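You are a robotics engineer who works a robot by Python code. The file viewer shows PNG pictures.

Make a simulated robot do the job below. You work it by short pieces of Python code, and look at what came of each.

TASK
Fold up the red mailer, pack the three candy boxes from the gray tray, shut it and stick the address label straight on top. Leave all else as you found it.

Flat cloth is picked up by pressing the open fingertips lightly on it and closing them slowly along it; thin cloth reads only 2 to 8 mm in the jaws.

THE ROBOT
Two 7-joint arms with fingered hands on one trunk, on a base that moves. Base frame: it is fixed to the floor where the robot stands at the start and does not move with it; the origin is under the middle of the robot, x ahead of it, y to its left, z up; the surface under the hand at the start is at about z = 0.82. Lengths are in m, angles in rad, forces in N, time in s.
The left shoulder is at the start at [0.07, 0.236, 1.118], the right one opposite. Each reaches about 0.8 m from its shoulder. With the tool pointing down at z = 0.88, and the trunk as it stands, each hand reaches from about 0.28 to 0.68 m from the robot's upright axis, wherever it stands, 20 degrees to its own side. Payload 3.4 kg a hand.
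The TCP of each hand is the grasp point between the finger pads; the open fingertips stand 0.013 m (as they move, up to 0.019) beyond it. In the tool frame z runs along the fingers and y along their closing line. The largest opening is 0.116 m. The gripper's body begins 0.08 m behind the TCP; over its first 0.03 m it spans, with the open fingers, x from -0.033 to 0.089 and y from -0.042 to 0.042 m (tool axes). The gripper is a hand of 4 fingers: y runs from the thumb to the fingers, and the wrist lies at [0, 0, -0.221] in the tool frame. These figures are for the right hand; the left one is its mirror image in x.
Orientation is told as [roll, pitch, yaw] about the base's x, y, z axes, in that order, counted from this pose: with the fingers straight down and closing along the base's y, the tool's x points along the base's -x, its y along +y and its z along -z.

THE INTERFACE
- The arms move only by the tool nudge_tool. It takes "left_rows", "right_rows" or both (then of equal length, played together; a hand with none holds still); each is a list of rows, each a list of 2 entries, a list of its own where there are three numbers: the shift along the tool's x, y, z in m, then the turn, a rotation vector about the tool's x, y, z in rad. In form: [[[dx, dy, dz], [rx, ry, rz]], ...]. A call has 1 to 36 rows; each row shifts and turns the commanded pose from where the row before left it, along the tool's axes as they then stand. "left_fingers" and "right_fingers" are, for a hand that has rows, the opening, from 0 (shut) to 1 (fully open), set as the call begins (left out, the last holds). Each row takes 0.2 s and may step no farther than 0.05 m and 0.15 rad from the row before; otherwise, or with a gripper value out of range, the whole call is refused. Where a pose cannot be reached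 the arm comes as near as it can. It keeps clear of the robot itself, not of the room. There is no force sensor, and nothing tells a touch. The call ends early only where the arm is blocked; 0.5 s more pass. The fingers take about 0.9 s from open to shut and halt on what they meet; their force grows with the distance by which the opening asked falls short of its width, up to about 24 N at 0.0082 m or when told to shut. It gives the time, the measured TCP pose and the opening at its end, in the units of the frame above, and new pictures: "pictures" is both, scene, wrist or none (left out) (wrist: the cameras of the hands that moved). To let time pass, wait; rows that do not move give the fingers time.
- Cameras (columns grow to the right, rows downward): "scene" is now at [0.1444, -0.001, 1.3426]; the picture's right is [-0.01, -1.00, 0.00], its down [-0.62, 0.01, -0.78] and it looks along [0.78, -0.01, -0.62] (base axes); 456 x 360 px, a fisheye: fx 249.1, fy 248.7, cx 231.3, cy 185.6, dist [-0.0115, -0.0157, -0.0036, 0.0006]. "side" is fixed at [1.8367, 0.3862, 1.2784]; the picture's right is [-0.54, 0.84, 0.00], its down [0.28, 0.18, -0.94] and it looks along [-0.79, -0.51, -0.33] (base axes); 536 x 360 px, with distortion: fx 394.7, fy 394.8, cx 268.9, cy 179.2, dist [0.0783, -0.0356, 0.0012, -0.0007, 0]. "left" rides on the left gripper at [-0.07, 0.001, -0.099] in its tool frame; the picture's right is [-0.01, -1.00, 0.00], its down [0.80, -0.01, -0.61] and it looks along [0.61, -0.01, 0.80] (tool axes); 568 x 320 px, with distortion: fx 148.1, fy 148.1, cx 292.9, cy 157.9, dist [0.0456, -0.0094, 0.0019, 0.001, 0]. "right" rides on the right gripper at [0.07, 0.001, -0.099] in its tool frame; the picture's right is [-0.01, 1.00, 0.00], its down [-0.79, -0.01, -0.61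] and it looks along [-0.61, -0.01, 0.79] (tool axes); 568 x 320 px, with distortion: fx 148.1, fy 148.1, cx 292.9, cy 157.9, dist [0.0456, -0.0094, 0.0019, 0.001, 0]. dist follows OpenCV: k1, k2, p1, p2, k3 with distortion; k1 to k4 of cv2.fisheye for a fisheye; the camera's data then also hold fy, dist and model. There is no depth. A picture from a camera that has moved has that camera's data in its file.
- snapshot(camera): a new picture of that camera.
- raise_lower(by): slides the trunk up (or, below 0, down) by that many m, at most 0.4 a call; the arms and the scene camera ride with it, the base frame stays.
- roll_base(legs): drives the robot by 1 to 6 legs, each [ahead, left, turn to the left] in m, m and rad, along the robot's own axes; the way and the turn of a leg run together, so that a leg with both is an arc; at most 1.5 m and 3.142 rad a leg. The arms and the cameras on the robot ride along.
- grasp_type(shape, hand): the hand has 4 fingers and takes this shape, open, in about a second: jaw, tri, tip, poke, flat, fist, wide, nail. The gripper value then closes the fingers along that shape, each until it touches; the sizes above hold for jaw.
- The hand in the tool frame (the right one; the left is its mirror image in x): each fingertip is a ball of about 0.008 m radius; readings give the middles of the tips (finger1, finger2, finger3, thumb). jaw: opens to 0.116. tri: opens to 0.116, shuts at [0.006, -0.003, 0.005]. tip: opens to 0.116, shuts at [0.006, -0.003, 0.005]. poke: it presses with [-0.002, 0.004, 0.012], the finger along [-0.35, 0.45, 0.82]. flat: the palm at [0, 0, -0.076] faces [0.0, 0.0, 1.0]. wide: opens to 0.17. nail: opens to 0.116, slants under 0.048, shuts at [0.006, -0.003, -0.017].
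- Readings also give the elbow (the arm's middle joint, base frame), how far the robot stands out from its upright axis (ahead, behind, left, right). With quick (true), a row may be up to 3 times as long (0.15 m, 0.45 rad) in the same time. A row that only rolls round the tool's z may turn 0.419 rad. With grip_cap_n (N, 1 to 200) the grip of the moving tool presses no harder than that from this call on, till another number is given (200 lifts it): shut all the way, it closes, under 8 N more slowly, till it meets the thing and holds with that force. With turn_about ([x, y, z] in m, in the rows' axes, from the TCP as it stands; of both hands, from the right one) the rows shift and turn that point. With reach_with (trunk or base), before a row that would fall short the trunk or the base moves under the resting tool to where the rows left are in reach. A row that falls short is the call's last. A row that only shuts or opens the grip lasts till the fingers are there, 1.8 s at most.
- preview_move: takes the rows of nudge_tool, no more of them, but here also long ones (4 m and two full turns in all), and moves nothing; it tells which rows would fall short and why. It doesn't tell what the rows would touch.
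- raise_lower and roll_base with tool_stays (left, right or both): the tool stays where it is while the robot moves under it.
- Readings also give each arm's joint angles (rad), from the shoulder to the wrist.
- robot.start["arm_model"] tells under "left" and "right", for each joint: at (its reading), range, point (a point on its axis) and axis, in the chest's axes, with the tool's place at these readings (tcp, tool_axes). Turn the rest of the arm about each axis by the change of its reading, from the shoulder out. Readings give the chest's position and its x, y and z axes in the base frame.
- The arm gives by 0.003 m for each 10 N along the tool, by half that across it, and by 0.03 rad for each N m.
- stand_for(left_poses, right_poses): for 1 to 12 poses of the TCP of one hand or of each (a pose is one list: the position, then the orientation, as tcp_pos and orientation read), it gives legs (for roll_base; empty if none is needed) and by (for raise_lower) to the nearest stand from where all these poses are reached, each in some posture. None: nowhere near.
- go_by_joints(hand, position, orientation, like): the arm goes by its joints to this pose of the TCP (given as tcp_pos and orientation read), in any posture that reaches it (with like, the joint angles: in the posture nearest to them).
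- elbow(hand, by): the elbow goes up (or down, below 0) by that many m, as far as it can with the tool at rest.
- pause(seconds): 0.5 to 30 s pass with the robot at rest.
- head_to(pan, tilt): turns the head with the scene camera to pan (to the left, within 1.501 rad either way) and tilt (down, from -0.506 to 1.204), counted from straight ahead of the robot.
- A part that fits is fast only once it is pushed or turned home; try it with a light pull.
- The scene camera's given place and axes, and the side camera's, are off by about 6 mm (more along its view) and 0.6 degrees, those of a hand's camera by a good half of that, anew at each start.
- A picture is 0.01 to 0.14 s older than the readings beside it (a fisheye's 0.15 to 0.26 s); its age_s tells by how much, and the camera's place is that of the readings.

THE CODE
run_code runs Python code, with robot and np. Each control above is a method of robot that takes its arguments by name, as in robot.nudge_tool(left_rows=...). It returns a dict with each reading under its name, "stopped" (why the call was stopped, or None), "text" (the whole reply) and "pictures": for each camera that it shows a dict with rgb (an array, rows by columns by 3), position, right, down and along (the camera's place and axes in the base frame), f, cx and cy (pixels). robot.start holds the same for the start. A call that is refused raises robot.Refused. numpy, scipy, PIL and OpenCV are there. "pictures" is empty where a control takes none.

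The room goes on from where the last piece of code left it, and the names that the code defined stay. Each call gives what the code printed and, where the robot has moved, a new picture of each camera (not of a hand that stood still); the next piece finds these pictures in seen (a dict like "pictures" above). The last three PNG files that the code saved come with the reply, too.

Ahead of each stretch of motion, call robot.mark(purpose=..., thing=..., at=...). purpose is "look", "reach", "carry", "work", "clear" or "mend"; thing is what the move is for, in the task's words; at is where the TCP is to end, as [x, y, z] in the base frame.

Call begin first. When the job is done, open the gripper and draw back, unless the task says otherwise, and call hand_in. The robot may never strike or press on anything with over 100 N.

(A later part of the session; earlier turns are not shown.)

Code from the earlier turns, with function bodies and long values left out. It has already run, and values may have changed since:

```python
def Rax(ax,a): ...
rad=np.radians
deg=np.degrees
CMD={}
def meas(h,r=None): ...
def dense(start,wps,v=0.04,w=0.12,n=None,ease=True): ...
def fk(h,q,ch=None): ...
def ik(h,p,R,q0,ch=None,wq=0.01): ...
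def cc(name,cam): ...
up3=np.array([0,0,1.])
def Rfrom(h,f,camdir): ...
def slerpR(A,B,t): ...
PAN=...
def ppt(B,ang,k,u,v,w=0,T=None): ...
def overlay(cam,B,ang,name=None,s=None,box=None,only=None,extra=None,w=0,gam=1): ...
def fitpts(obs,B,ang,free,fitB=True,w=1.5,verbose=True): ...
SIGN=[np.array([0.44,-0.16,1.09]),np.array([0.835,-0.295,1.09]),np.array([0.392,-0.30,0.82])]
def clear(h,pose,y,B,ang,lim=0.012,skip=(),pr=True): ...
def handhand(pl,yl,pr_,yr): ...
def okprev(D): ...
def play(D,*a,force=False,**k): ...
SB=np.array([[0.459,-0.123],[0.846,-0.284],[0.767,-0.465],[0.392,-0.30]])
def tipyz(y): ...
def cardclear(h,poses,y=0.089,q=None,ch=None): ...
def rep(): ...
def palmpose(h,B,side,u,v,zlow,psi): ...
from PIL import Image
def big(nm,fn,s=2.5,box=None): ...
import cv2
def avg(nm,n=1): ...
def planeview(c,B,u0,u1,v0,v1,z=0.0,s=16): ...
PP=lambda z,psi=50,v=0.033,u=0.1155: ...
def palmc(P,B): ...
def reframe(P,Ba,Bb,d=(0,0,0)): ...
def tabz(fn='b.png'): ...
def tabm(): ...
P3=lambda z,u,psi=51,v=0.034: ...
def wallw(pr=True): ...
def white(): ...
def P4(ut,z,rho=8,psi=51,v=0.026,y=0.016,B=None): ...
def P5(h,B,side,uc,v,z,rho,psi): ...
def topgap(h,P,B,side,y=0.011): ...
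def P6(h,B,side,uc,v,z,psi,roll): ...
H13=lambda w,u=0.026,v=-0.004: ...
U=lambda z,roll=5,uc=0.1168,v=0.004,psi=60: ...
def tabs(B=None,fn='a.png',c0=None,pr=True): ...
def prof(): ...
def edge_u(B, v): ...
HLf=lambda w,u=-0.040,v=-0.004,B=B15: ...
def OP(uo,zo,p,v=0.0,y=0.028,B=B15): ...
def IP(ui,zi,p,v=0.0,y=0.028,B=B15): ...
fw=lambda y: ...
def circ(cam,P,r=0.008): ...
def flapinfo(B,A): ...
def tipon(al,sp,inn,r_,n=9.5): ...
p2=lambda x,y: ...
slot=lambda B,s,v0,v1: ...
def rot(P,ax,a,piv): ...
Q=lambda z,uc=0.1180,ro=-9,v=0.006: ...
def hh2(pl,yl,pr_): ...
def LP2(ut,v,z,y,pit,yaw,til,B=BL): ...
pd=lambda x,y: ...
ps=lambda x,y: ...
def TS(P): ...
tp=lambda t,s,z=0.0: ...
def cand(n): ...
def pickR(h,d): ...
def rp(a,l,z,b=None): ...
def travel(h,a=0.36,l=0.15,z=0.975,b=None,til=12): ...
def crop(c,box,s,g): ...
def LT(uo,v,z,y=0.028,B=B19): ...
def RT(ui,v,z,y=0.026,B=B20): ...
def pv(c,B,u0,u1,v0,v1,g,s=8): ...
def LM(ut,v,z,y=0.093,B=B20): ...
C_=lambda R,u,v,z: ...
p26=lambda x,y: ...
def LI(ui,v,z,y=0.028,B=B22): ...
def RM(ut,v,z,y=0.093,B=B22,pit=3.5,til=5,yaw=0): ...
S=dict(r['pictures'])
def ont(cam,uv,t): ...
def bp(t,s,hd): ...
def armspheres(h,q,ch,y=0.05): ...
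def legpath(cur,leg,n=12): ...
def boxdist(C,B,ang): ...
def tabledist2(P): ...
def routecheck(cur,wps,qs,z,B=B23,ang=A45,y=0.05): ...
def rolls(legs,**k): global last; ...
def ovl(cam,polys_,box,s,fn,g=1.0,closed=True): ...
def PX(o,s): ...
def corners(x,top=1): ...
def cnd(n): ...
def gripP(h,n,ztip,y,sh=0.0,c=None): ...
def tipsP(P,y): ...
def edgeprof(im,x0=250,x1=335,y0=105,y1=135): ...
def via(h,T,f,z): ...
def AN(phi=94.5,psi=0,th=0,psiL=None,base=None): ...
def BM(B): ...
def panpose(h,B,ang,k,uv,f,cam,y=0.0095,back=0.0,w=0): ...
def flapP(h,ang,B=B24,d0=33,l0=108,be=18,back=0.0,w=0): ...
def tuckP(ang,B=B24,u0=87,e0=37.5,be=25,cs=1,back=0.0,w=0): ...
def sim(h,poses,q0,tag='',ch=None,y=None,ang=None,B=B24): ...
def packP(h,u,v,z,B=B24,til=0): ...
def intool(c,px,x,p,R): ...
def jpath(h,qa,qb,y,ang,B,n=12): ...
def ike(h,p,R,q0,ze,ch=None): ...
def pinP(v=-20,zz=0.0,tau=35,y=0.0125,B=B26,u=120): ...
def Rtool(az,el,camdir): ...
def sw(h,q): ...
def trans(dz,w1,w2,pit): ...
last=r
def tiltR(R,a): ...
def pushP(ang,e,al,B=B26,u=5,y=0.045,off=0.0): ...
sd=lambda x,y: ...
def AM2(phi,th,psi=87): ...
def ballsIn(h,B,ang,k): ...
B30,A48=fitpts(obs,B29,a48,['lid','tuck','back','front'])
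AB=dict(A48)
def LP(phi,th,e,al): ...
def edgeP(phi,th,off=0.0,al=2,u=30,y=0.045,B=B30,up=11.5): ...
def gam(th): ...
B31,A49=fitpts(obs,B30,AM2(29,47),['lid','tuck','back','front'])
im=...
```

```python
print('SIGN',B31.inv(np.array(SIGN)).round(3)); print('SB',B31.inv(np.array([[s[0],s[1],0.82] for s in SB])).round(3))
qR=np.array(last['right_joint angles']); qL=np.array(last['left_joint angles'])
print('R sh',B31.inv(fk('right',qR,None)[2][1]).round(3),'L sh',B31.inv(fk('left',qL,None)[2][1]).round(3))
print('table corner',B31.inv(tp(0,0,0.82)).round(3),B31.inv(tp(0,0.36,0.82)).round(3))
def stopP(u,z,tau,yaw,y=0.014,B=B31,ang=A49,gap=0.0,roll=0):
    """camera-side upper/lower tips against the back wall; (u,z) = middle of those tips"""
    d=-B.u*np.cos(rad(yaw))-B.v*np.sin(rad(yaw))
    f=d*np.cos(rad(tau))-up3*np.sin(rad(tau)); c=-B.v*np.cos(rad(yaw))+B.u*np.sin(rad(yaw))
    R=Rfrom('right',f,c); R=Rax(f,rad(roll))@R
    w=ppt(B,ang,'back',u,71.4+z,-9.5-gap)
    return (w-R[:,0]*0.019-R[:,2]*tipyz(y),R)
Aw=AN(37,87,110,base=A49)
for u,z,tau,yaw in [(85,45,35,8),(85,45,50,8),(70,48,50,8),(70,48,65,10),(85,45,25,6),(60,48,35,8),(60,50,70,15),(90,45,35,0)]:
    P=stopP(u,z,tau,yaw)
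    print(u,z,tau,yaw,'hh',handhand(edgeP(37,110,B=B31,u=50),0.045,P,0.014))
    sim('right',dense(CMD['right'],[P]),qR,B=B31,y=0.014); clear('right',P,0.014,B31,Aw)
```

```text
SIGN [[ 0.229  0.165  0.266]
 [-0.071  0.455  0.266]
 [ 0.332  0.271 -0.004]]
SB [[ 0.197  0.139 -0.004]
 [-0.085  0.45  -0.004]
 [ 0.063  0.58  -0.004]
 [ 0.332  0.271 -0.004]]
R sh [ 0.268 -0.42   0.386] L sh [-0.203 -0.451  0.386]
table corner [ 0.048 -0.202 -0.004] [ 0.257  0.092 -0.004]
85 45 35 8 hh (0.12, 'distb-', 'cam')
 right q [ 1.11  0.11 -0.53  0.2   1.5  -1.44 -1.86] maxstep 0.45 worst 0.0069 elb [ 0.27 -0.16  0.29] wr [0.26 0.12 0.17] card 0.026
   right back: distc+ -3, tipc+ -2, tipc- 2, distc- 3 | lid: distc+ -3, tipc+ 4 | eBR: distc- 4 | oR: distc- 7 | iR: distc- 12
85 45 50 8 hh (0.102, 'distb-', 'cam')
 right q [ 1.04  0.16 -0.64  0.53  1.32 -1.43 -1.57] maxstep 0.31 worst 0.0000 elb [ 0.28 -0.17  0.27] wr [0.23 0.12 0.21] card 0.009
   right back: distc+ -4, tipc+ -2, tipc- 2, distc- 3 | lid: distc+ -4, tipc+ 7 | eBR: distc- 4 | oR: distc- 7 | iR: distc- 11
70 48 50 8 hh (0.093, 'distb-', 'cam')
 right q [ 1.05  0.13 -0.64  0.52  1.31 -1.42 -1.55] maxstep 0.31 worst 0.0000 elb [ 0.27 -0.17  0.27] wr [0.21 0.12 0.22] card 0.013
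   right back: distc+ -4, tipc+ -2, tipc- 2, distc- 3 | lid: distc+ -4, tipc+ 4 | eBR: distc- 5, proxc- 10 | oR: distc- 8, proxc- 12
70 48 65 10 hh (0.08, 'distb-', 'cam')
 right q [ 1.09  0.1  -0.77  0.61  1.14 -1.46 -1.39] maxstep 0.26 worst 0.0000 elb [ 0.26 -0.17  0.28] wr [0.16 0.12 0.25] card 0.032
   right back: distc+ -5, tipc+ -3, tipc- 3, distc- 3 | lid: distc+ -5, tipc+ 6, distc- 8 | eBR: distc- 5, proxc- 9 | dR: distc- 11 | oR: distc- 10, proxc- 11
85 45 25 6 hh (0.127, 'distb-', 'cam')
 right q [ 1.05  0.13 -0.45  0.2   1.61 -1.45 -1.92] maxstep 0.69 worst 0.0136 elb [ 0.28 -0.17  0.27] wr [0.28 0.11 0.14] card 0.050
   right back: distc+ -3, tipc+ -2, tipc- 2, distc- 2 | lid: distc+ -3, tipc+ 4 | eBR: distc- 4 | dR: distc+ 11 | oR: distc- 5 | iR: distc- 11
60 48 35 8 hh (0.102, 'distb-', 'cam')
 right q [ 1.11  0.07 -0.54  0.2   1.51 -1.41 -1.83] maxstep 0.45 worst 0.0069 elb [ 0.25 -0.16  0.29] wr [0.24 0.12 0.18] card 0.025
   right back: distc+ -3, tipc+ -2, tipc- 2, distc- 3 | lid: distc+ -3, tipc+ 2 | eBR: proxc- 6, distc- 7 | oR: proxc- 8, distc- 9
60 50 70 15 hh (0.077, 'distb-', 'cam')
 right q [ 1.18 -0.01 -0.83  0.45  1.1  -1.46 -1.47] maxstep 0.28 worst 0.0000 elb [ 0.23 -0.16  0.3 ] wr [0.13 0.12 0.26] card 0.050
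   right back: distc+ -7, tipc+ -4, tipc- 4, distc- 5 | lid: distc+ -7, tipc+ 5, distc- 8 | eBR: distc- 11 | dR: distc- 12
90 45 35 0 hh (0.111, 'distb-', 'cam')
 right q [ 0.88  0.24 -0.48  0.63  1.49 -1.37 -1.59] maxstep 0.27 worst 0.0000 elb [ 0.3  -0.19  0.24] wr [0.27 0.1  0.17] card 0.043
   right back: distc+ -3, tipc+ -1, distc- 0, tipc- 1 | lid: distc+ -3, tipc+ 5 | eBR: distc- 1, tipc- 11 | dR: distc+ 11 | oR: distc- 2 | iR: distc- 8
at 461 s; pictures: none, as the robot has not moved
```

```python
print('B30',B30.c,deg(B30.a),'FL corner',TS(B31.p(-0.119,-0.072,0)).round(3),'FR',TS(B31.p(0.119,-0.072,0)).round(3))
print('L balls in tuck',ballsIn('left',B31,A49,'tuck').tolist())
pl,Rl=meas('left'); print('L tips box',(B31.inv(np.array([pl+Rl@np.array(x) for x in last['left_fingertips']]))*1000).round(1).tolist())
pr_,Rr=meas('right'); print('R tips box',(B31.inv(np.array([pr_+Rr@np.array(x) for x in last['right_fingertips']]))*1000).round(1).tolist())
for ph,th in [(28,49),(28,48),(26,40),(25,30),(24,25)]:
    P=edgeP(ph,th,B=B31,u=42); print(ph,th,(B31.inv(P[0])*1000).round(1),'edge',(B31.inv(ppt(B31,AN(ph,87,th,base=A49),'tuck',42,343,-1))*1000).round(1))
print('L now',(B31.inv(CMD['left'][0])*1000).round(1))
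clear('left',meas('left'),0.045,B31,A49)
PS=stopP(92,43,35,0,gap=1.5); print((B31.inv(PS[0])*1000).round(1),(B31.inv(CMD['right'][0])*1000).round(1)); clear('right',PS,0.014,B31,A49)
```

```text
B30 [0.56763577 0.10381284 0.8235    ] -150.0405780986529 FL corner [0.212 0.009 0.824] FR [0.018 0.147 0.824]
L balls in tuck [[30.1, 441.6, -20.4], [66.9, 438.6, -19.4], [60.1, 357.6, 9.3], [22.7, 356.8, 9.5]]
L tips box [[30.1, -204.1, 92.9], [66.9, -200.9, 93.1], [60.1, -115.0, 95.5], [22.7, -114.3, 95.5]]
R tips box [[127.0, -53.8, 71.9], [123.4, -15.7, 71.8], [137.7, -14.2, 48.4], [141.3, -52.5, 48.4]]
28 49 [  42.  -161.9  104.3] edge [  42.  -105.2  110.5]
28 48 [  42.  -162.3  105.4] edge [  42.  -105.6  111.5]
26 40 [  42.  -166.3  107.4] edge [  42.  -109.6  113.5]
25 30 [  42.  -168.8  115. ] edge [  42.  -112.2  121.1]
24 25 [  42.  -170.   117.1] edge [  42.  -113.3  123.3]
L now [  43.6 -157.8   99.9]
   left tuck: distb- -6, distc- -3, tipb- 5, tipc- 7
[ 94.5 105.5  42. ] [135.5 -33.3  62.2]
   right back: distc+ -2, tipc+ 0, distc- 2, tipc- 3 | lid: distc+ -2, tipc+ 8 | eBR: distc- 2, tipc- 10 | dR: distc+ 10 | oR: distc- 4 | iR: distc- 10
at 461 s; pictures: none, as the robot has not moved
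```

```python
bm=lambda u,v,z,B=B31: B.p(u/1000,v/1000,z/1000)
RS=PS[1]
wR=[(bm(149,-27,64),CMD['right'][1]),(bm(151,60,56),RS),(bm(143,107,47),RS),(bm(118,112,43),RS),(bm(95,111,42),RS)]
wL=[edgeP(23.5,33,off=0,up=16,u=45,B=B31)]
dR=dense(CMD['right'],wR,v=0.022); dL=dense(CMD['left'],wL,n=3); dL=dL+[dL[-1]]*(len(dR)-3)
print(len(dR),(B31.inv(wL[0][0])*1000).round(1))
for P in dR: print((B31.inv(P[0])*1000).round(0),end=' '); clear('right',P,0.014,B31,A49,lim=0.008)
print(cardclear('right',dR,y=0.014)); sim('right',dR,qR,B=B31); print(okprev({'left':dL,'right':dR}))
```

```text
11 [  45.  -170.7  102.3]
[146. -30.  64.]    right oR: tipb+ 6 | sR: tipb+ 6
[153. -15.  64.]    right 
[155.   5.  62.]    right 
[154.  26.  60.]    right 
[152.  47.  58.]    right 
[151.  68.  55.]    right 
[150.  91.  51.]    right 
[144. 107.  47.]    right 
[125. 111.  44.]    right back: distc+ 4, tipc+ 6 | eBR: distc+ 5, tipc+ 6
[105. 112.  42.]    right back: distc+ 5, tipc+ 7 | lid: distc+ 5
[ 95. 111.  42.]    right back: distc+ 4, tipc+ 6, distc- 7 | lid: distc+ 4 | eBR: distc- 7
[163, 155, 142, 127, 112, 96, 75, 58, 48, 39, 38]
 right q [ 0.95  0.2  -0.48  0.5   1.49 -1.38 -1.66] maxstep 0.23 worst 0.0000 elb [ 0.29 -0.18  0.25] wr [0.28 0.11 0.17] card 0.038
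True
at 461 s; pictures: scene, side
```

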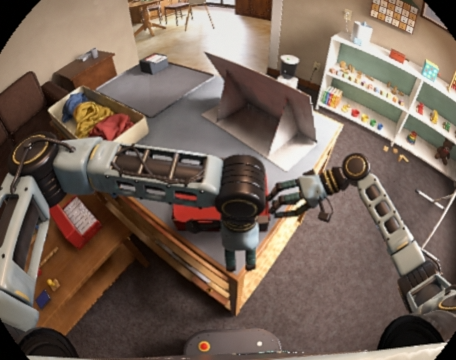

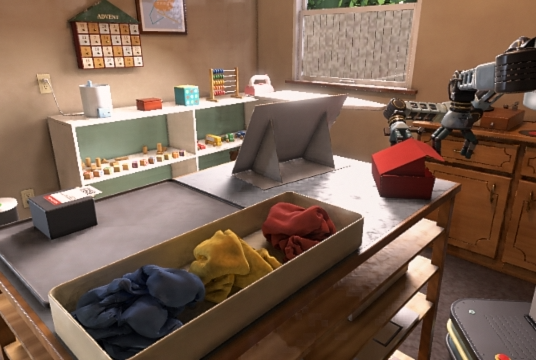

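```python
wR=[(bm(149,-27,64),CMD['right'][1]),(bm(152,60,56),RS),(bm(145,109,47),RS),(bm(120,114,43),RS),(bm(95,110,42),RS)]
wL=[edgeP(23.5,33,off=-2.5,up=16,u=45,B=B31)]
dR=dense(CMD['right'],wR,v=0.021); dL=dense(CMD['left'],wL,n=2); dL=dL+[dL[-1]]*(len(dR)-2)
robot.mark(purpose='mend',thing='red mailer (back it up from behind)',at=list(map(float,dR[-1][0])))
r=play({'left':dL,'right':dR},pictures='both')
def grab(tag,cams=('scene','side','left','right')):
    for c in cams: S[tag+c]=cc(c,robot.snapshot(camera=c)['pictures'][c])
grab('n51')
A51=AN(23.5,87,33,base=A49)
overlay(S['n51side'],B31,A51,'b.png',box=(340,100,500,230),only=['lid','tuck','front','back','oL'])
overlay(S['n51right'],B31,A51,'c.png',box=(130,0,440,240),only=['lid','tuck','front','back','oR','sR'])
overlay(S['n51left'],B31,A51,'a.png',box=(300,0,568,240),only=['lid','tuck','front'])
```

```text
left [0.4655 0.2192 0.9238] rpy [-0.039  0.002  0.442] err mm [-0.  -0.6 -1.5] rad [-0.005  0.     0.003] w 0.0741 q [1.532, 0.227, -1.751, 1.95, 1.422, -1.414, -1.466] elb [0.7319, 0.36, 1.1924]
right [ 0.5381 -0.0525  0.8637] rpy [ 0.964 -0.003 -1.129] err mm [-0.4  0.8 -1.8] rad [-0.001 -0.005  0.003] w 0.0128 q [0.892, 0.223, -0.463, 0.599, 1.475, -1.381, -1.625] elb [0.2239, 0.13, 1.0599]
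t 464.0 stopped None base [0.3319, 0.5287, -1.063] chest [0.3317, 0.5229, 1.2133]
b.png box (340, 100, 500, 230) s 7.692
c.png box (130, 0, 440, 240) s 4.167
a.png box (300, 0, 568, 240) s 4.167
at 464 s; pictures: scene, right, left, side, b.png, c.png, a.png
```

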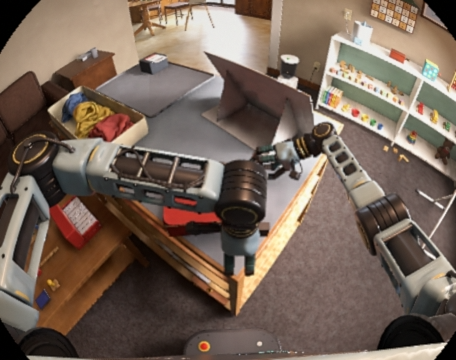

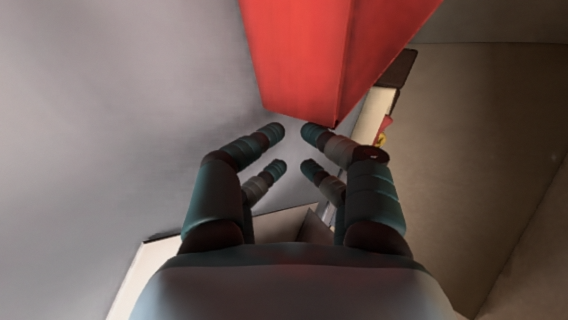

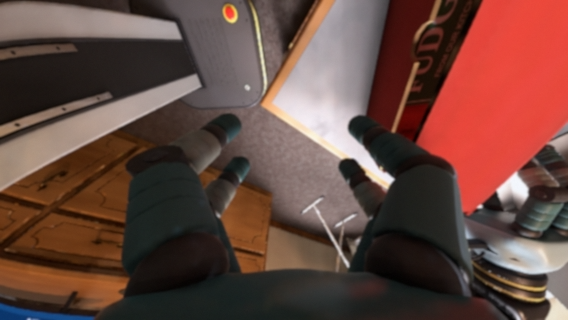

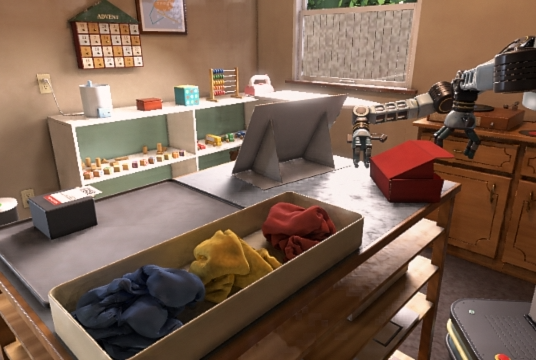

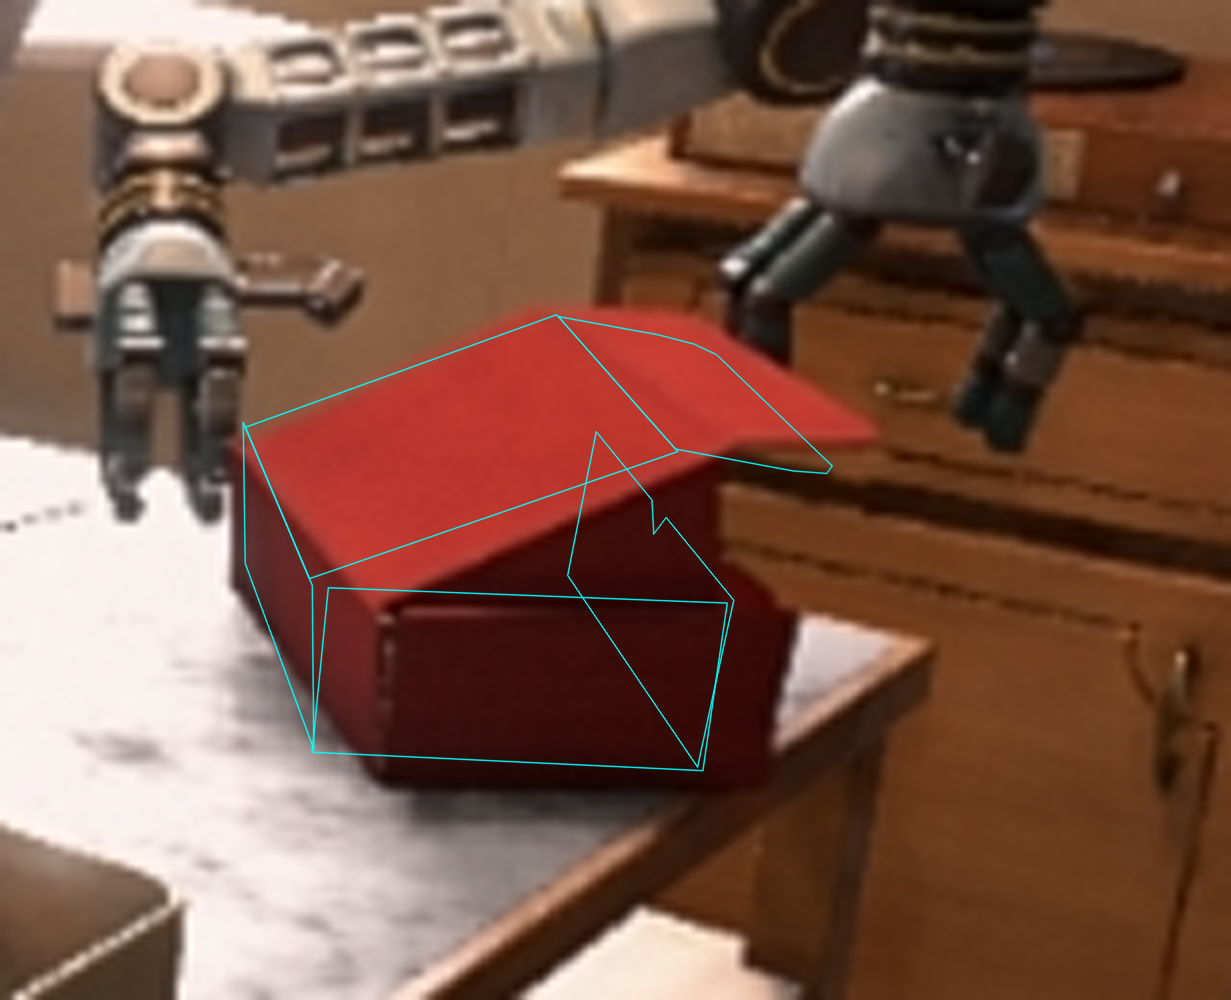

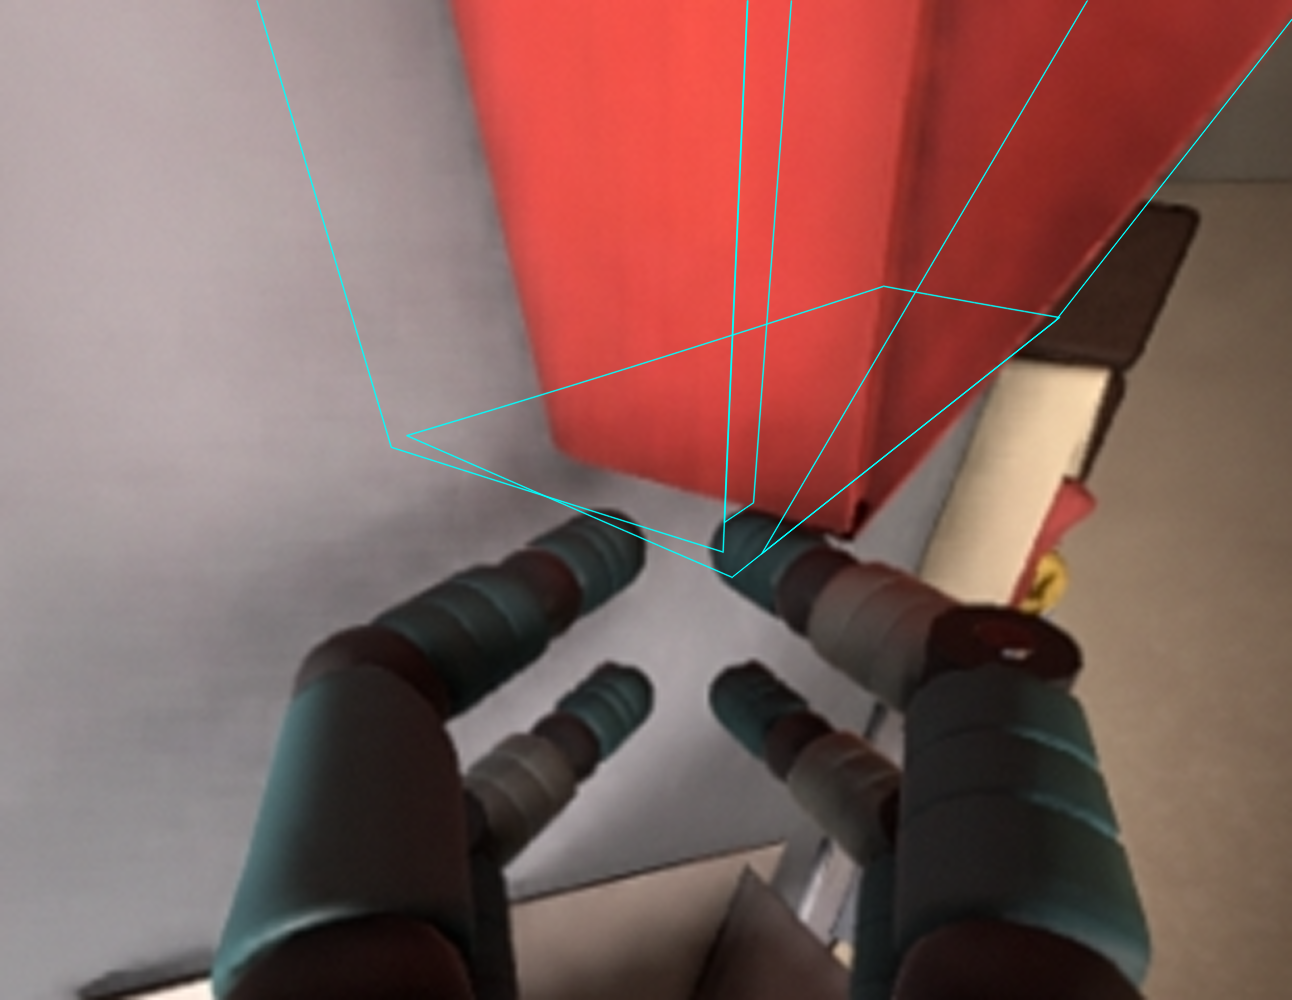

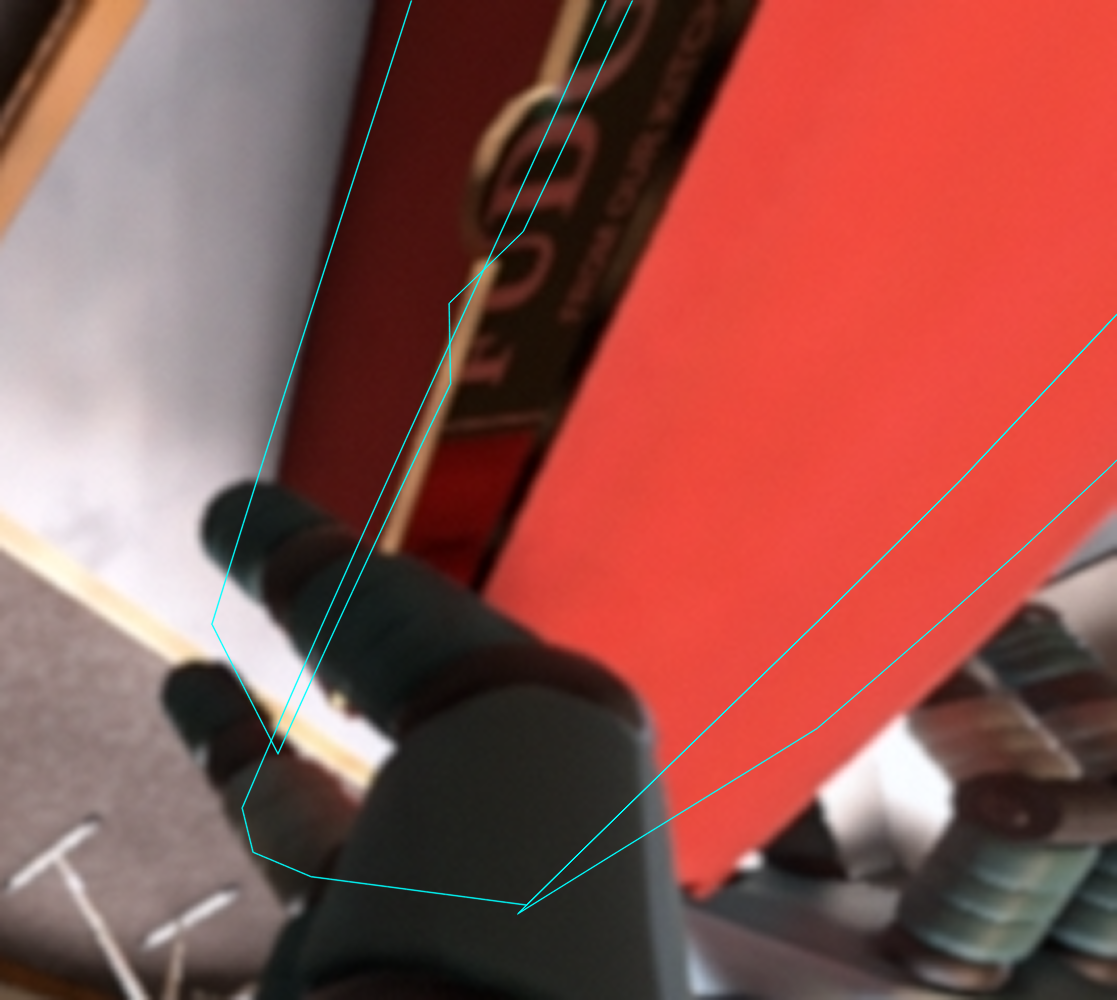

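```python
qs=PX((340,100),7.692); qr=PX((130,0),4.167); ql=PX((300,0),4.167)
Cs,Cr,Cl=S['n51side'],S['n51right'],S['n51left']
obs=[(Cs,'oL',(-119.1,72.5,-1.5),qs(388+3,783+4)),(Cs,'oL',(-119.1,-72.5,-1.5),qs(770+3,785+4)),(Cs,'back',(115.6,71.4,-1.5),qs(234+3,587+4)),
(Cs,'back',(115.6,139.6,-1.5),qs(232+3,443+4)),(Cs,'front',(-115.6,-140,-1.5),qs(800+3,612+4)),(Cs,'lid',(-107.4,279.8,-1.5),qs(733+3,447+4)),(Cs,'lid',(107.4,279.8,-1.5),qs(545+3,303+4)),
(Cs,'tuck',(-94,340,0),qs(876+3,437+4)),
(Cr,'oR',(119.1,72.5,-1.5),qr(555,447)),(Cr,'back',(115.6,139.6,-1.5),qr(850,538)),
(Cl,'front',(-12,-140,0),ql(556,90)),(Cl,'front',(12,-140,0),ql(487,265)),(Cl,'lid',(107.4,279.8,-1.5),ql(700,897))]
B32,A52=fitpts(obs,B31,A51,['lid','tuck','back','front'])
print('shift in B31',(B31.inv(B32.c)*1000).round(1),'phi',180-A52['back']-A52['lid'])
overlay(Cs,B32,A52,'b.png',box=(340,100,500,230),only=['lid','tuck','front','back','oL'])
overlay(Cr,B32,A52,'c.png',box=(130,0,440,240),only=['lid','tuck','front','back','oR','sR'])
overlay(Cl,B32,A52,'a.png',box=(300,0,568,240),only=['lid','tuck','front'])
for h in ('left','right'):
    p,R=meas(h); print(h,(B32.inv(np.array([p+R@np.array(x) for x in last[h+'_fingertips']]))*1000).round(1).tolist())
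print('corners TS',[TS(B32.p(a,b,0)).round(3)[:2].tolist() for a in (-.119,.119) for b in (-.072,.072)],'c',TS(B32.c))
```

```text
c [0.6012 0.1037 0.8235] a -146.99 {'lid': np.float64(67.5), 'tuck': np.float64(30.3), 'back': np.float64(85.3), 'front': np.float64(86.9)} res [[-0.5, 0.8], [0.3, 0.4], [-1.0, -0.2], [-0.7, -0.1], [0.5, 0.1], [0.7, -1.0], [-1.3, -0.3], [1.6, 0.4], [-0.5, 0.1], [-2.1, -0.6], [-0.4, -1.3], [0.5, 1.6], [0.2, -0.5]]
shift in B31 [-28.4  -5.4   0. ] phi 27.245999902358406
b.png box (340, 100, 500, 230) s 7.692
c.png box (130, 0, 440, 240) s 4.167
a.png box (300, 0, 568, 240) s 4.167
left [[26.7, -212.8, 93.6], [63.4, -217.6, 93.9], [75.4, -127.3, 98.9], [39.4, -124.4, 97.8]]
right [[125.3, 78.9, 49.0], [129.0, 117.5, 48.8], [144.3, 115.2, 25.3], [139.4, 77.0, 25.5]]
corners TS [[0.214, -0.018], [0.313, 0.087], [0.04, 0.145], [0.139, 0.25]] c [0.176 0.116 0.824]
at 464 s; pictures: b.png, c.png, a.png
```

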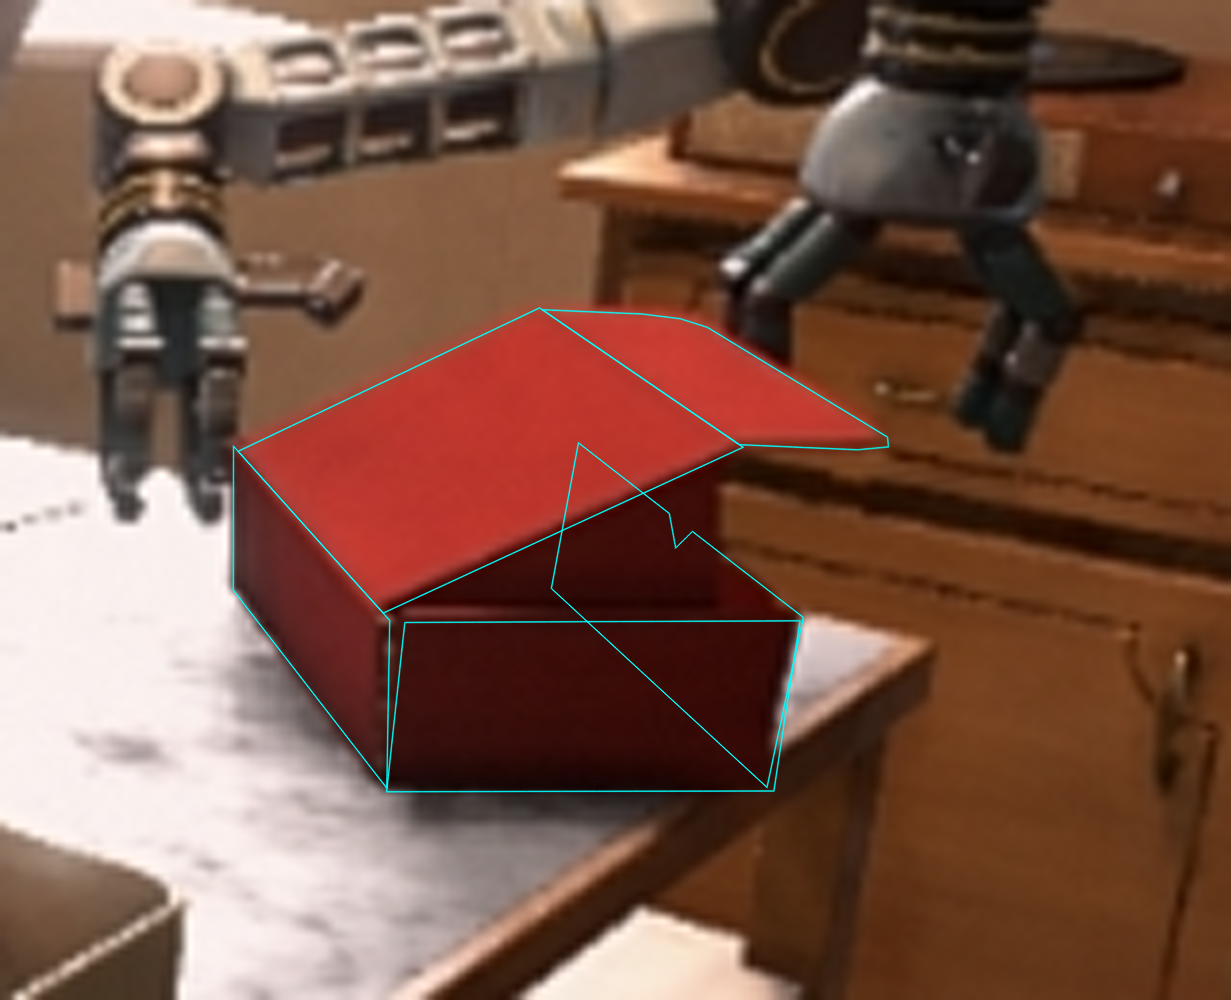

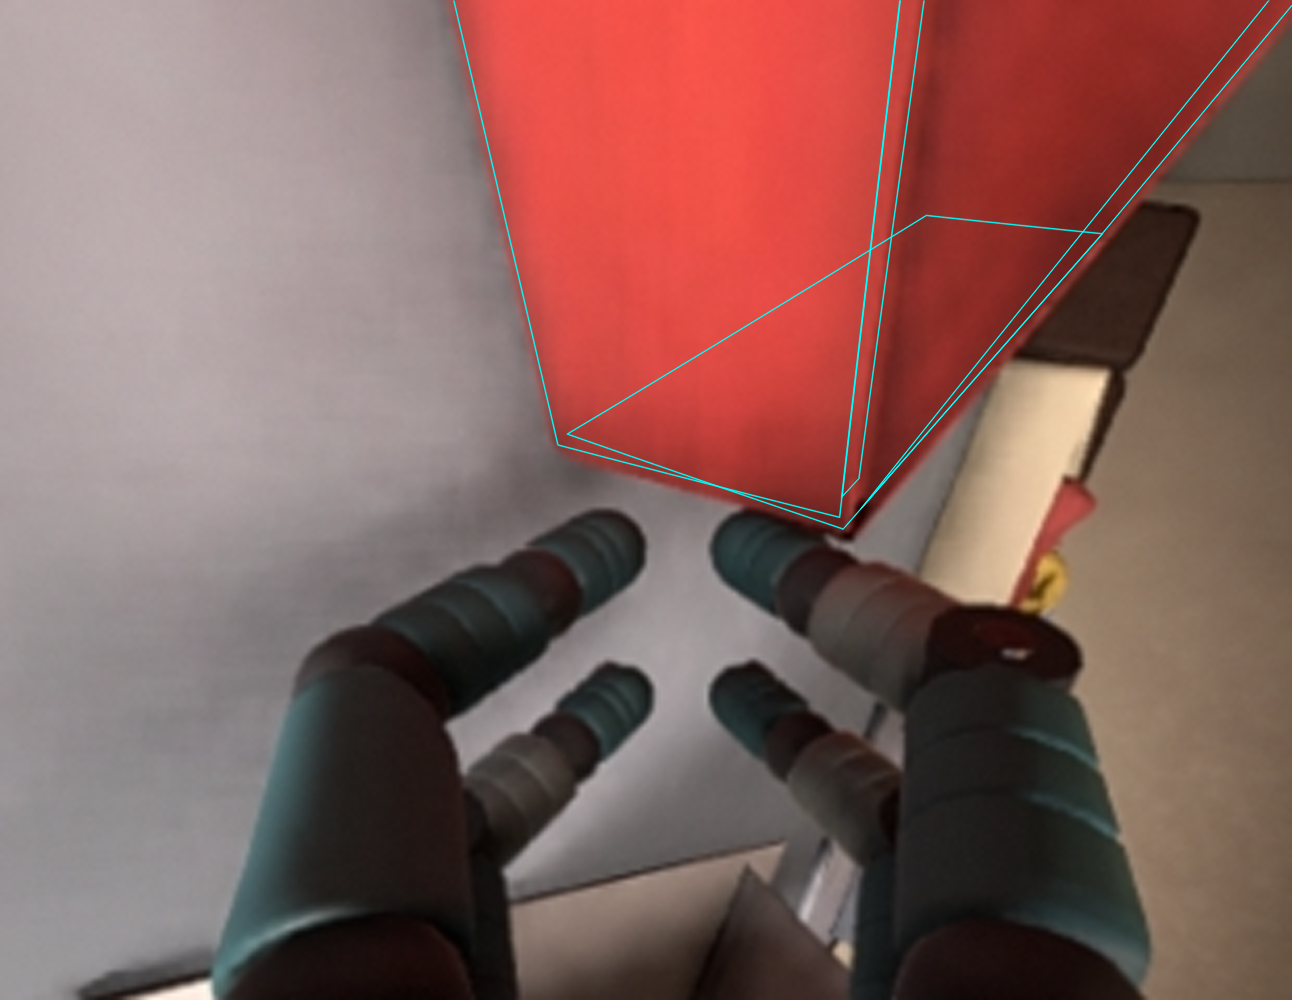

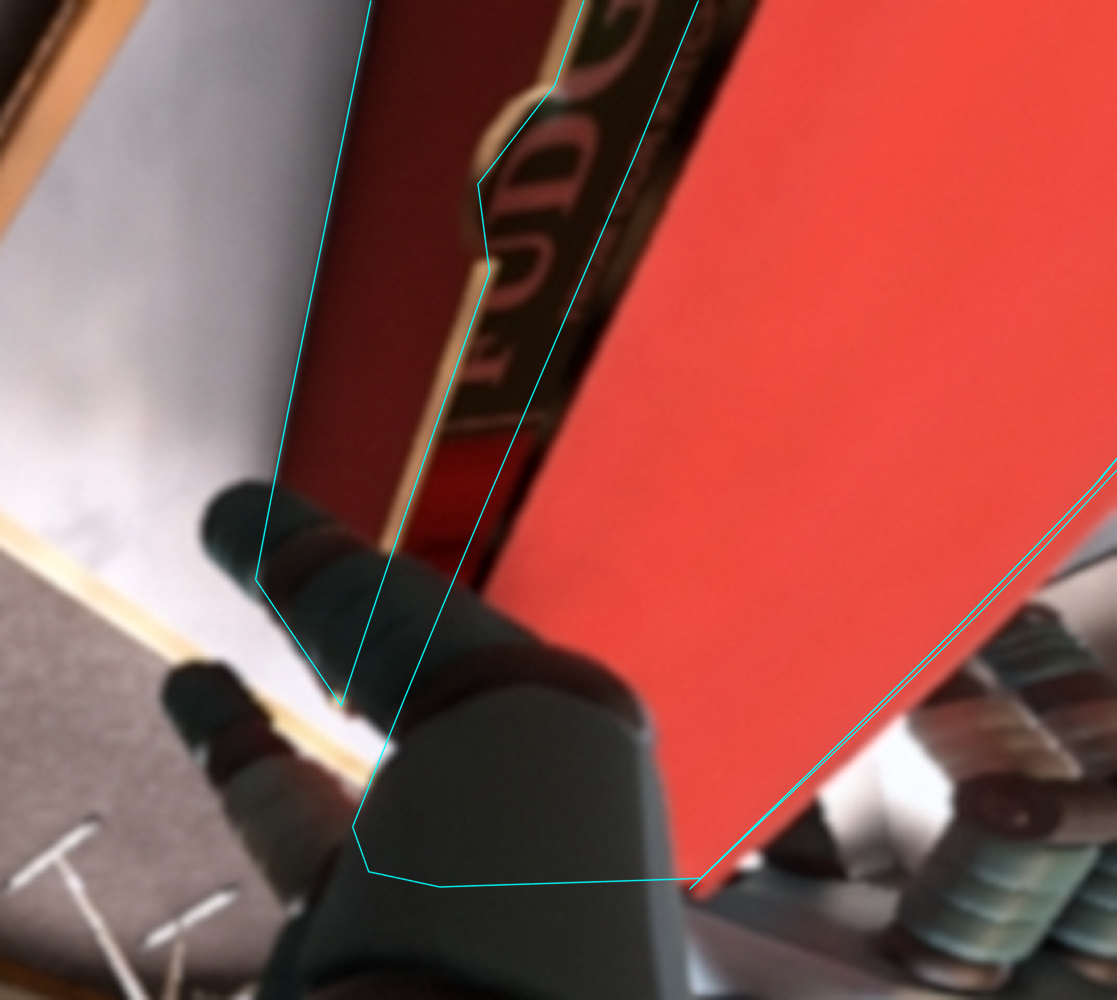

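```python
qR=np.array(last['right_joint angles']); qL=np.array(last['left_joint angles'])
A52['back']=84.5; A52['lid']=180-84.5-27.2; A52['tuck']=28
Aw=AN(37,87,110,base=A52)
for u,z,tau,yaw in [(88,43,35,0),(88,43,35,-8),(88,45,50,0),(88,45,50,-8),(80,48,65,0),(80,48,65,-8),(80,48,75,0),(85,48,60,-15)]:
    P=stopP(u,z,tau,yaw,B=B32,ang=A52,gap=10)
    print(u,z,tau,yaw,'hh',handhand(edgeP(37,110,B=B32,u=30),0.045,P,0.014))
    sim('right',dense(CMD['right'],[P]),qR,B=B31,y=0.014); clear('right',P,0.014,B32,Aw,lim=0.02)
```

```text
88 43 35 0 hh (0.131, 'distb-', 'cam')
 right q [ 1.11  0.04 -0.55  0.2   1.5  -1.35 -1.81] maxstep 0.4 worst 0.0169 elb [ 0.25 -0.16  0.29] wr [0.22 0.12 0.18] card 0.028
   right back: distc+ 7, tipc+ 9, distc- 10, tipc- 11 | lid: distc+ 7, tipc+ 14 | eBR: distc- 10, tipc- 19 | dR: distc+ 18 | oR: distc- 12 | iR: distc- 18 | table: distc- 19, distb- 19
88 43 35 -8 hh (0.117, 'distb-', 'cam')
 right q [ 1.07  0.06 -0.48  0.25  1.46 -1.31 -1.73] maxstep 0.23 worst 0.0001 elb [ 0.25 -0.16  0.28] wr [0.23 0.12 0.17] card 0.033
   right back: distc- 6, distc+ 7, tipc- 10, tipc+ 10 | lid: distc+ 7, tipc+ 14 | eBR: distc- 6, tipc- 18 | dR: distc+ 17 | oR: distc- 7 | iR: distc- 14 | table: distc- 19, distb- 19
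88 45 50 0 hh (0.114, 'distb-', 'cam')
 right q [ 1.19 -0.01 -0.65  0.2   1.32 -1.34 -1.66] maxstep 0.2 worst 0.0059 elb [ 0.23 -0.16  0.3 ] wr [0.19 0.13 0.22] card 0.023
   right back: distc+ 7, tipc+ 9, distc- 10, tipc- 11 | lid: distc+ 7, tipc+ 14 | eBR: distc- 10, tipc- 17 | oR: distc- 12 | iR: distc- 18
88 45 50 -8 hh (0.102, 'distb-', 'cam')
 right q [ 1.01  0.11 -0.63  0.59  1.27 -1.32 -1.38] maxstep 0.09 worst 0.0000 elb [ 0.27 -0.17  0.26] wr [0.19 0.12 0.21] card 0.029
   right back: distc- 5, distc+ 8, tipc- 9, tipc+ 11 | lid: distc+ 8, tipc+ 15 | eBR: distc- 5, tipc- 16 | oR: distc- 8, tipc- 20 | iR: distc- 14
80 48 65 0 hh (0.093, 'distb-', 'cam')
 right q [ 1.25 -0.1  -0.78  0.2   1.15 -1.34 -1.48] maxstep 0.19 worst 0.0020 elb [ 0.2  -0.16  0.32] wr [0.13 0.13 0.25] card 0.047
   right back: distc+ 7, distc- 8, tipc+ 9, tipc- 11 | lid: distc+ 7, distc- 14, tipc+ 14 | eBR: distc- 8, proxc- 16 | dR: distc- 17 | oR: distc- 12, proxc- 16 | sR: distc- 18, proxc- 19 | iR: distc- 17
80 48 65 -8 hh (0.083, 'distb-', 'cam')
 right q [ 1.11  0.04 -0.78  0.58  1.1  -1.36 -1.19] maxstep 0.11 worst 0.0000 elb [ 0.24 -0.16  0.28] wr [0.13 0.12 0.25] card 0.052
   right back: distc- 3, tipc- 9, distc+ 10, proxc- 10 | lid: distc+ 10, distc- 10, cam 14, tipc+ 16 | eBR: distc- 3, proxc- 11, tipc- 20 | dR: distc- 13, cam 14, proxc- 18 | oR: distc- 6, proxc- 10 | sR: distc- 12, proxc- 13 | iR: distc- 12, proxc- 18
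80 48 75 0 hh (0.084, 'distb-', 'cam')
 right q [ 1.28 -0.16 -0.87  0.2   1.04 -1.35 -1.37] maxstep 0.29 worst 0.0035 elb [ 0.19 -0.16  0.33] wr [0.09 0.12 0.26] card 0.075
   right back: distc+ 7, distc- 7, tipc+ 10, tipc- 10 | lid: distc+ 7, distc- 10, tipc+ 16, proxc- 20 | eBR: distc- 7, proxc- 16 | dR: distc- 13 | oR: distc- 12, proxc- 16 | sR: distc- 16, proxc- 19 | iR: distc- 17
85 48 60 -15 hh (0.082, 'distb-', 'cam')
 right q [ 0.99  0.14 -0.72  0.8   1.11 -1.32 -1.05] maxstep 0.16 worst 0.0000 elb [ 0.27 -0.18  0.25] wr [0.16 0.11 0.24] card 0.048
   right back: distc- 0, tipc- 8, distc+ 11, tipc+ 12 | lid: cam 9, distc+ 11, distc- 13, tipc+ 16 | eBR: distc- 0, proxc- 14, tipc- 16 | dR: cam 9, distc- 15 | oR: distc- 2, proxc- 11 | sR: distc- 12, proxc- 13 | iR: distc- 9, proxc- 19, tipc- 20
at 464 s; pictures: none, as the robot has not moved
```

```python
W1=stopP(128,44,44,-10,B=B32,ang=A52,gap=10); W2=stopP(110,46,52,-10,B=B32,ang=A52,gap=11); W3=stopP(90,46,55,-10,B=B32,ang=A52,gap=8)
dR=dense(CMD['right'],[W1],n=3,ease=False)+[W1]+dense(W1,[W2,W3],n=5)
for P in dR: print((B32.inv(P[0])*1000).round(0),end=' '); clear('right',P,0.014,B32,A52,lim=0.012)
print(cardclear('right',dR,y=0.014)); q=qR
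for P in dR: q=ik('right',P[0],P[1],q,None)[0]; print(q[3].round(2),end=' ')
clear('right',W3,0.014,B32,AN(42,87,110,base=A52),lim=0.025)
E0=edgeP(27.2,28,off=2,B=B32,u=30); dL=dense(CMD['left'],[E0],n=len(dR))
for P in dL[::2]: print((B32.inv(P[0])*1000).round(0),end=' '); clear('left',P,0.045,B32,A52,lim=0.012)
print(okprev({'left':dL,'right':dR}))
```

```text
[137. 103.  42.]    right back: tipc+ 2, distc+ 2 | lid: distc+ 10 | eBR: tipc+ 2, distc+ 2 | dR: distc+ 12 | oR: tipc+ 4, distc+ 4 | sR: distc+ 8 | iR: tipc+ 11, distc+ 12
[135. 108.  42.]    right back: distc+ 5, tipc+ 6 | lid: distc+ 11 | eBR: distc+ 5, tipc+ 6 | oR: distc+ 8, tipc+ 9
[133. 113.  43.]    right back: distc+ 9, tipc+ 11 | eBR: distc+ 9, tipc+ 11
[133. 113.  43.]    right back: distc+ 9, tipc+ 11 | eBR: distc+ 9, tipc+ 11
[132. 114.  43.]    right back: distc+ 9, tipc+ 11 | lid: distc+ 12 | eBR: distc+ 9, tipc+ 11
[127. 114.  44.]    right back: distc+ 9, tipc+ 12 | lid: distc+ 10 | eBR: distc+ 10
[118. 115.  45.]    right back: distc+ 10, tipc- 12 | lid: distc+ 10 | eBR: tipc- 12
[105. 113.  45.]    right back: distc- 7, tipc- 8, distc+ 9, tipc+ 11 | lid: distc+ 9 | eBR: distc- 7, tipc- 9 | oR: distc- 9
[ 95. 112.  45.]    right back: distc- 3, tipc- 7, distc+ 7, tipc+ 9 | lid: distc+ 7 | eBR: distc- 3 | oR: distc- 5 | iR: distc- 12
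[31, 24, 18, 18, 16, 14, 16, 25, 33]
0.59 0.59 0.59 0.59 0.61 0.64 0.66 0.69 0.71    right back: distc- 3, tipc- 7, distc+ 7, tipc+ 9 | lid: distc+ 7, tipc+ 14, cam 15, distc- 20 | eBR: distc- 3, tipc- 12, proxc- 22 | dR: cam 15, distc- 22, distc+ 25 | oR: distc- 5, tipc- 16, proxc- 19 | sR: distc- 20, proxc- 22 | iR: distc- 12, tipc- 17
[  49. -171.  103.]    left tuck: distc- -3, distb- 2
[  44. -170.  109.]    left tuck: distc- -2, distb- 1
[  39. -170.  115.]    left tuck: distc- -1, distb- 1
[  34. -169.  120.]    left tuck: distc- 0, distb- 2, tipc- 9, tipb- 10
[  30. -169.  125.]    left tuck: distb- 2, distc- 2, tipc- 6, tipb- 6
True
at 464 s; pictures: scene, side
```

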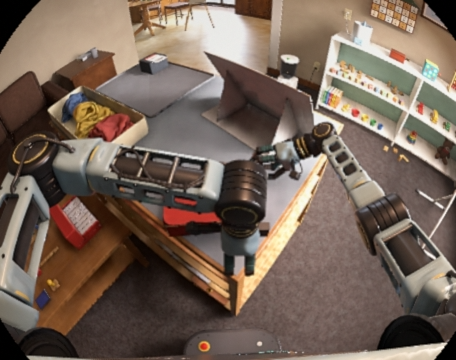

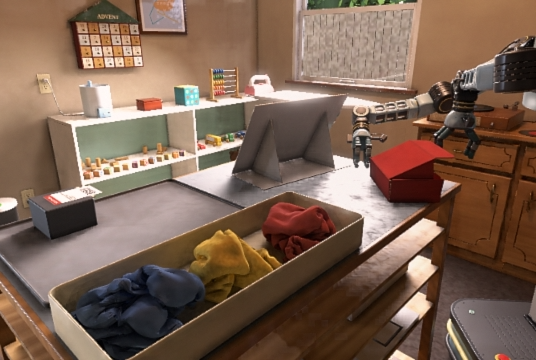

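```python
for a,b,c in [((128,42,34,-16),(108,43,36,-16),(92,45,42,-14)),((128,42,35,-20),(108,43,38,-20),(95,45,45,-16)),((128,42,35,-14),(108,43,35,-14),(92,44,35,-12))]:
    W1=stopP(*a,B=B32,ang=A52,gap=10); W2=stopP(*b,B=B32,ang=A52,gap=12); W3=stopP(*c,B=B32,ang=A52,gap=9)
    dR=dense(CMD['right'],[W1],n=3,ease=False)+[W1]+dense(W1,[W2,W3],n=5)
    print(a,b,c,[min(clear('right',P,0.014,B32,A52,lim=0.03,pr=False).values()) for P in dR])
    print(cardclear('right',dR,y=0.014)); q=qR
    for P in dR: q=ik('right',P[0],P[1],q,None)[0]; print(q[3].round(2),end=' ')
    clear('right',W3,0.014,B32,AN(42,87,110,base=A52),lim=0.025)
```

```text
(128, 42, 34, -16) (108, 43, 36, -16) (92, 45, 42, -14) [2.6, 6.3, 10.1, 10.1, 8.5, 9.4, 6.6, 4.3, 2.9]
[43, 46, 46, 46, 48, 46, 43, 41, 40]
0.62 0.67 0.71 0.71 0.72 0.74 0.76 0.77 0.78    right back: distc- 3, distc+ 8, tipc- 8, tipc+ 10 | lid: distc+ 8, tipc+ 14, proxc+ 24 | eBR: distc- 3, tipc- 13, proxc- 24, distc+ 24 | dR: distc+ 18, proxc+ 25 | oR: distc- 4, tipc- 17, proxc- 21 | iR: distc- 11, tipc- 18
(128, 42, 35, -20) (108, 43, 38, -20) (95, 45, 45, -16) [2.7, 6.4, 10.2, 10.2, 8.7, 7.8, 4.7, 2.9, 2.6]
[46, 51, 50, 50, 53, 53, 48, 44, 41]
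0.69 0.78 0.86 0.86 0.87 0.89 0.88 0.86 0.85    right back: distc- 3, tipc- 7, distc+ 8, tipc+ 11 | lid: distc+ 8, tipc+ 15, cam 24, proxc+ 25 | eBR: distc- 3, tipc- 11, distc+ 23 | dR: distc+ 18, cam 24 | oR: distc- 4, tipc- 14, proxc- 23 | iR: distc- 11, tipc- 16
(128, 42, 35, -14) (108, 43, 35, -14) (92, 44, 35, -12) [2.5, 6.1, 9.9, 9.9, 9.1, 9.1, 9.1, 6.0, 4.0]
[40, 41, 42, 42, 42, 41, 41, 41, 42]
0.6 0.62 0.64 0.64 0.63 0.64 0.64 0.62 0.62    right floor: distc- 24 | back: distc- 4, distc+ 7, tipc- 8, tipc+ 10 | lid: distc+ 7, tipc+ 13, proxc+ 21 | eBR: distc- 4, tipc- 14, distc+ 20, proxc- 25 | dR: distc+ 14, proxc+ 21 | oR: distc- 5, tipc- 18, proxc- 22, distc+ 25 | sR: distc+ 23 | iR: distc- 12, tipc- 19, distc+ 23 | table: distc- 20, distb- 20, tipb- 24, tipc- 24
at 464 s; pictures: none, as the robot has not moved
```

```python
W1=stopP(128,42,34,-16,B=B32,ang=A52,gap=11); W2=stopP(108,43,36,-16,B=B32,ang=A52,gap=14); W3=stopP(92,45,42,-14,B=B32,ang=A52,gap=11.5)
dR=dense(CMD['right'],[W1],n=2,ease=False)+[W1]+dense(W1,[W2,W3],n=5)
E0=edgeP(27.2,28,off=2.5,B=B32,u=30)
Em=(CMD['left'][0]-B32.v*0.005+up3*0.003,slerpR(CMD['left'][1],E0[1],0.3))
dL=dense(CMD['left'],[Em,E0],n=len(dR))
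robot.mark(purpose='mend',thing='red mailer (back it up from behind)',at=list(map(float,dR[-1][0])))
r=play({'left':dL,'right':dR})
grab('n52')
overlay(S['n52side'],B32,A52,'b.png',box=(340,100,500,230),only=['lid','tuck','front','back','oL'])
overlay(S['n52right'],B32,A52,'c.png',box=(130,0,440,240),only=['lid','tuck','front','back','oR','sR'])
overlay(S['n52left'],B32,A52,'a.png',box=(300,0,568,240),only=['lid','tuck','front'])
```

```text
left [0.4835 0.2286 0.9482] rpy [-0.036  0.     0.573] err mm [-0.4 -0.5 -0.2] rad [-0.001 -0.001 -0.003] w 0.0741 q [1.564, 0.307, -1.705, 2.021, 1.468, -1.459, -1.351] elb [0.7467, 0.3709, 1.2034]
right [ 0.5809 -0.0449  0.8671] rpy [ 8.410e-01  1.000e-03 -1.239e+00] err mm [0.2 1.3 0.3] rad [ 0.002 -0.003  0.   ] w 0.0127 q [0.86, 0.188, -0.541, 0.778, 1.33, -1.244, -1.335] elb [0.2328, 0.1371, 1.0519]
t 466.6 stopped None base [0.3319, 0.5287, -1.063] chest [0.3324, 0.523, 1.2136]
b.png box (340, 100, 500, 230) s 7.692
c.png box (130, 0, 440, 240) s 4.167
a.png box (300, 0, 568, 240) s 4.167
at 467 s; pictures: scene, right, left, side, b.png, c.png, a.png
```

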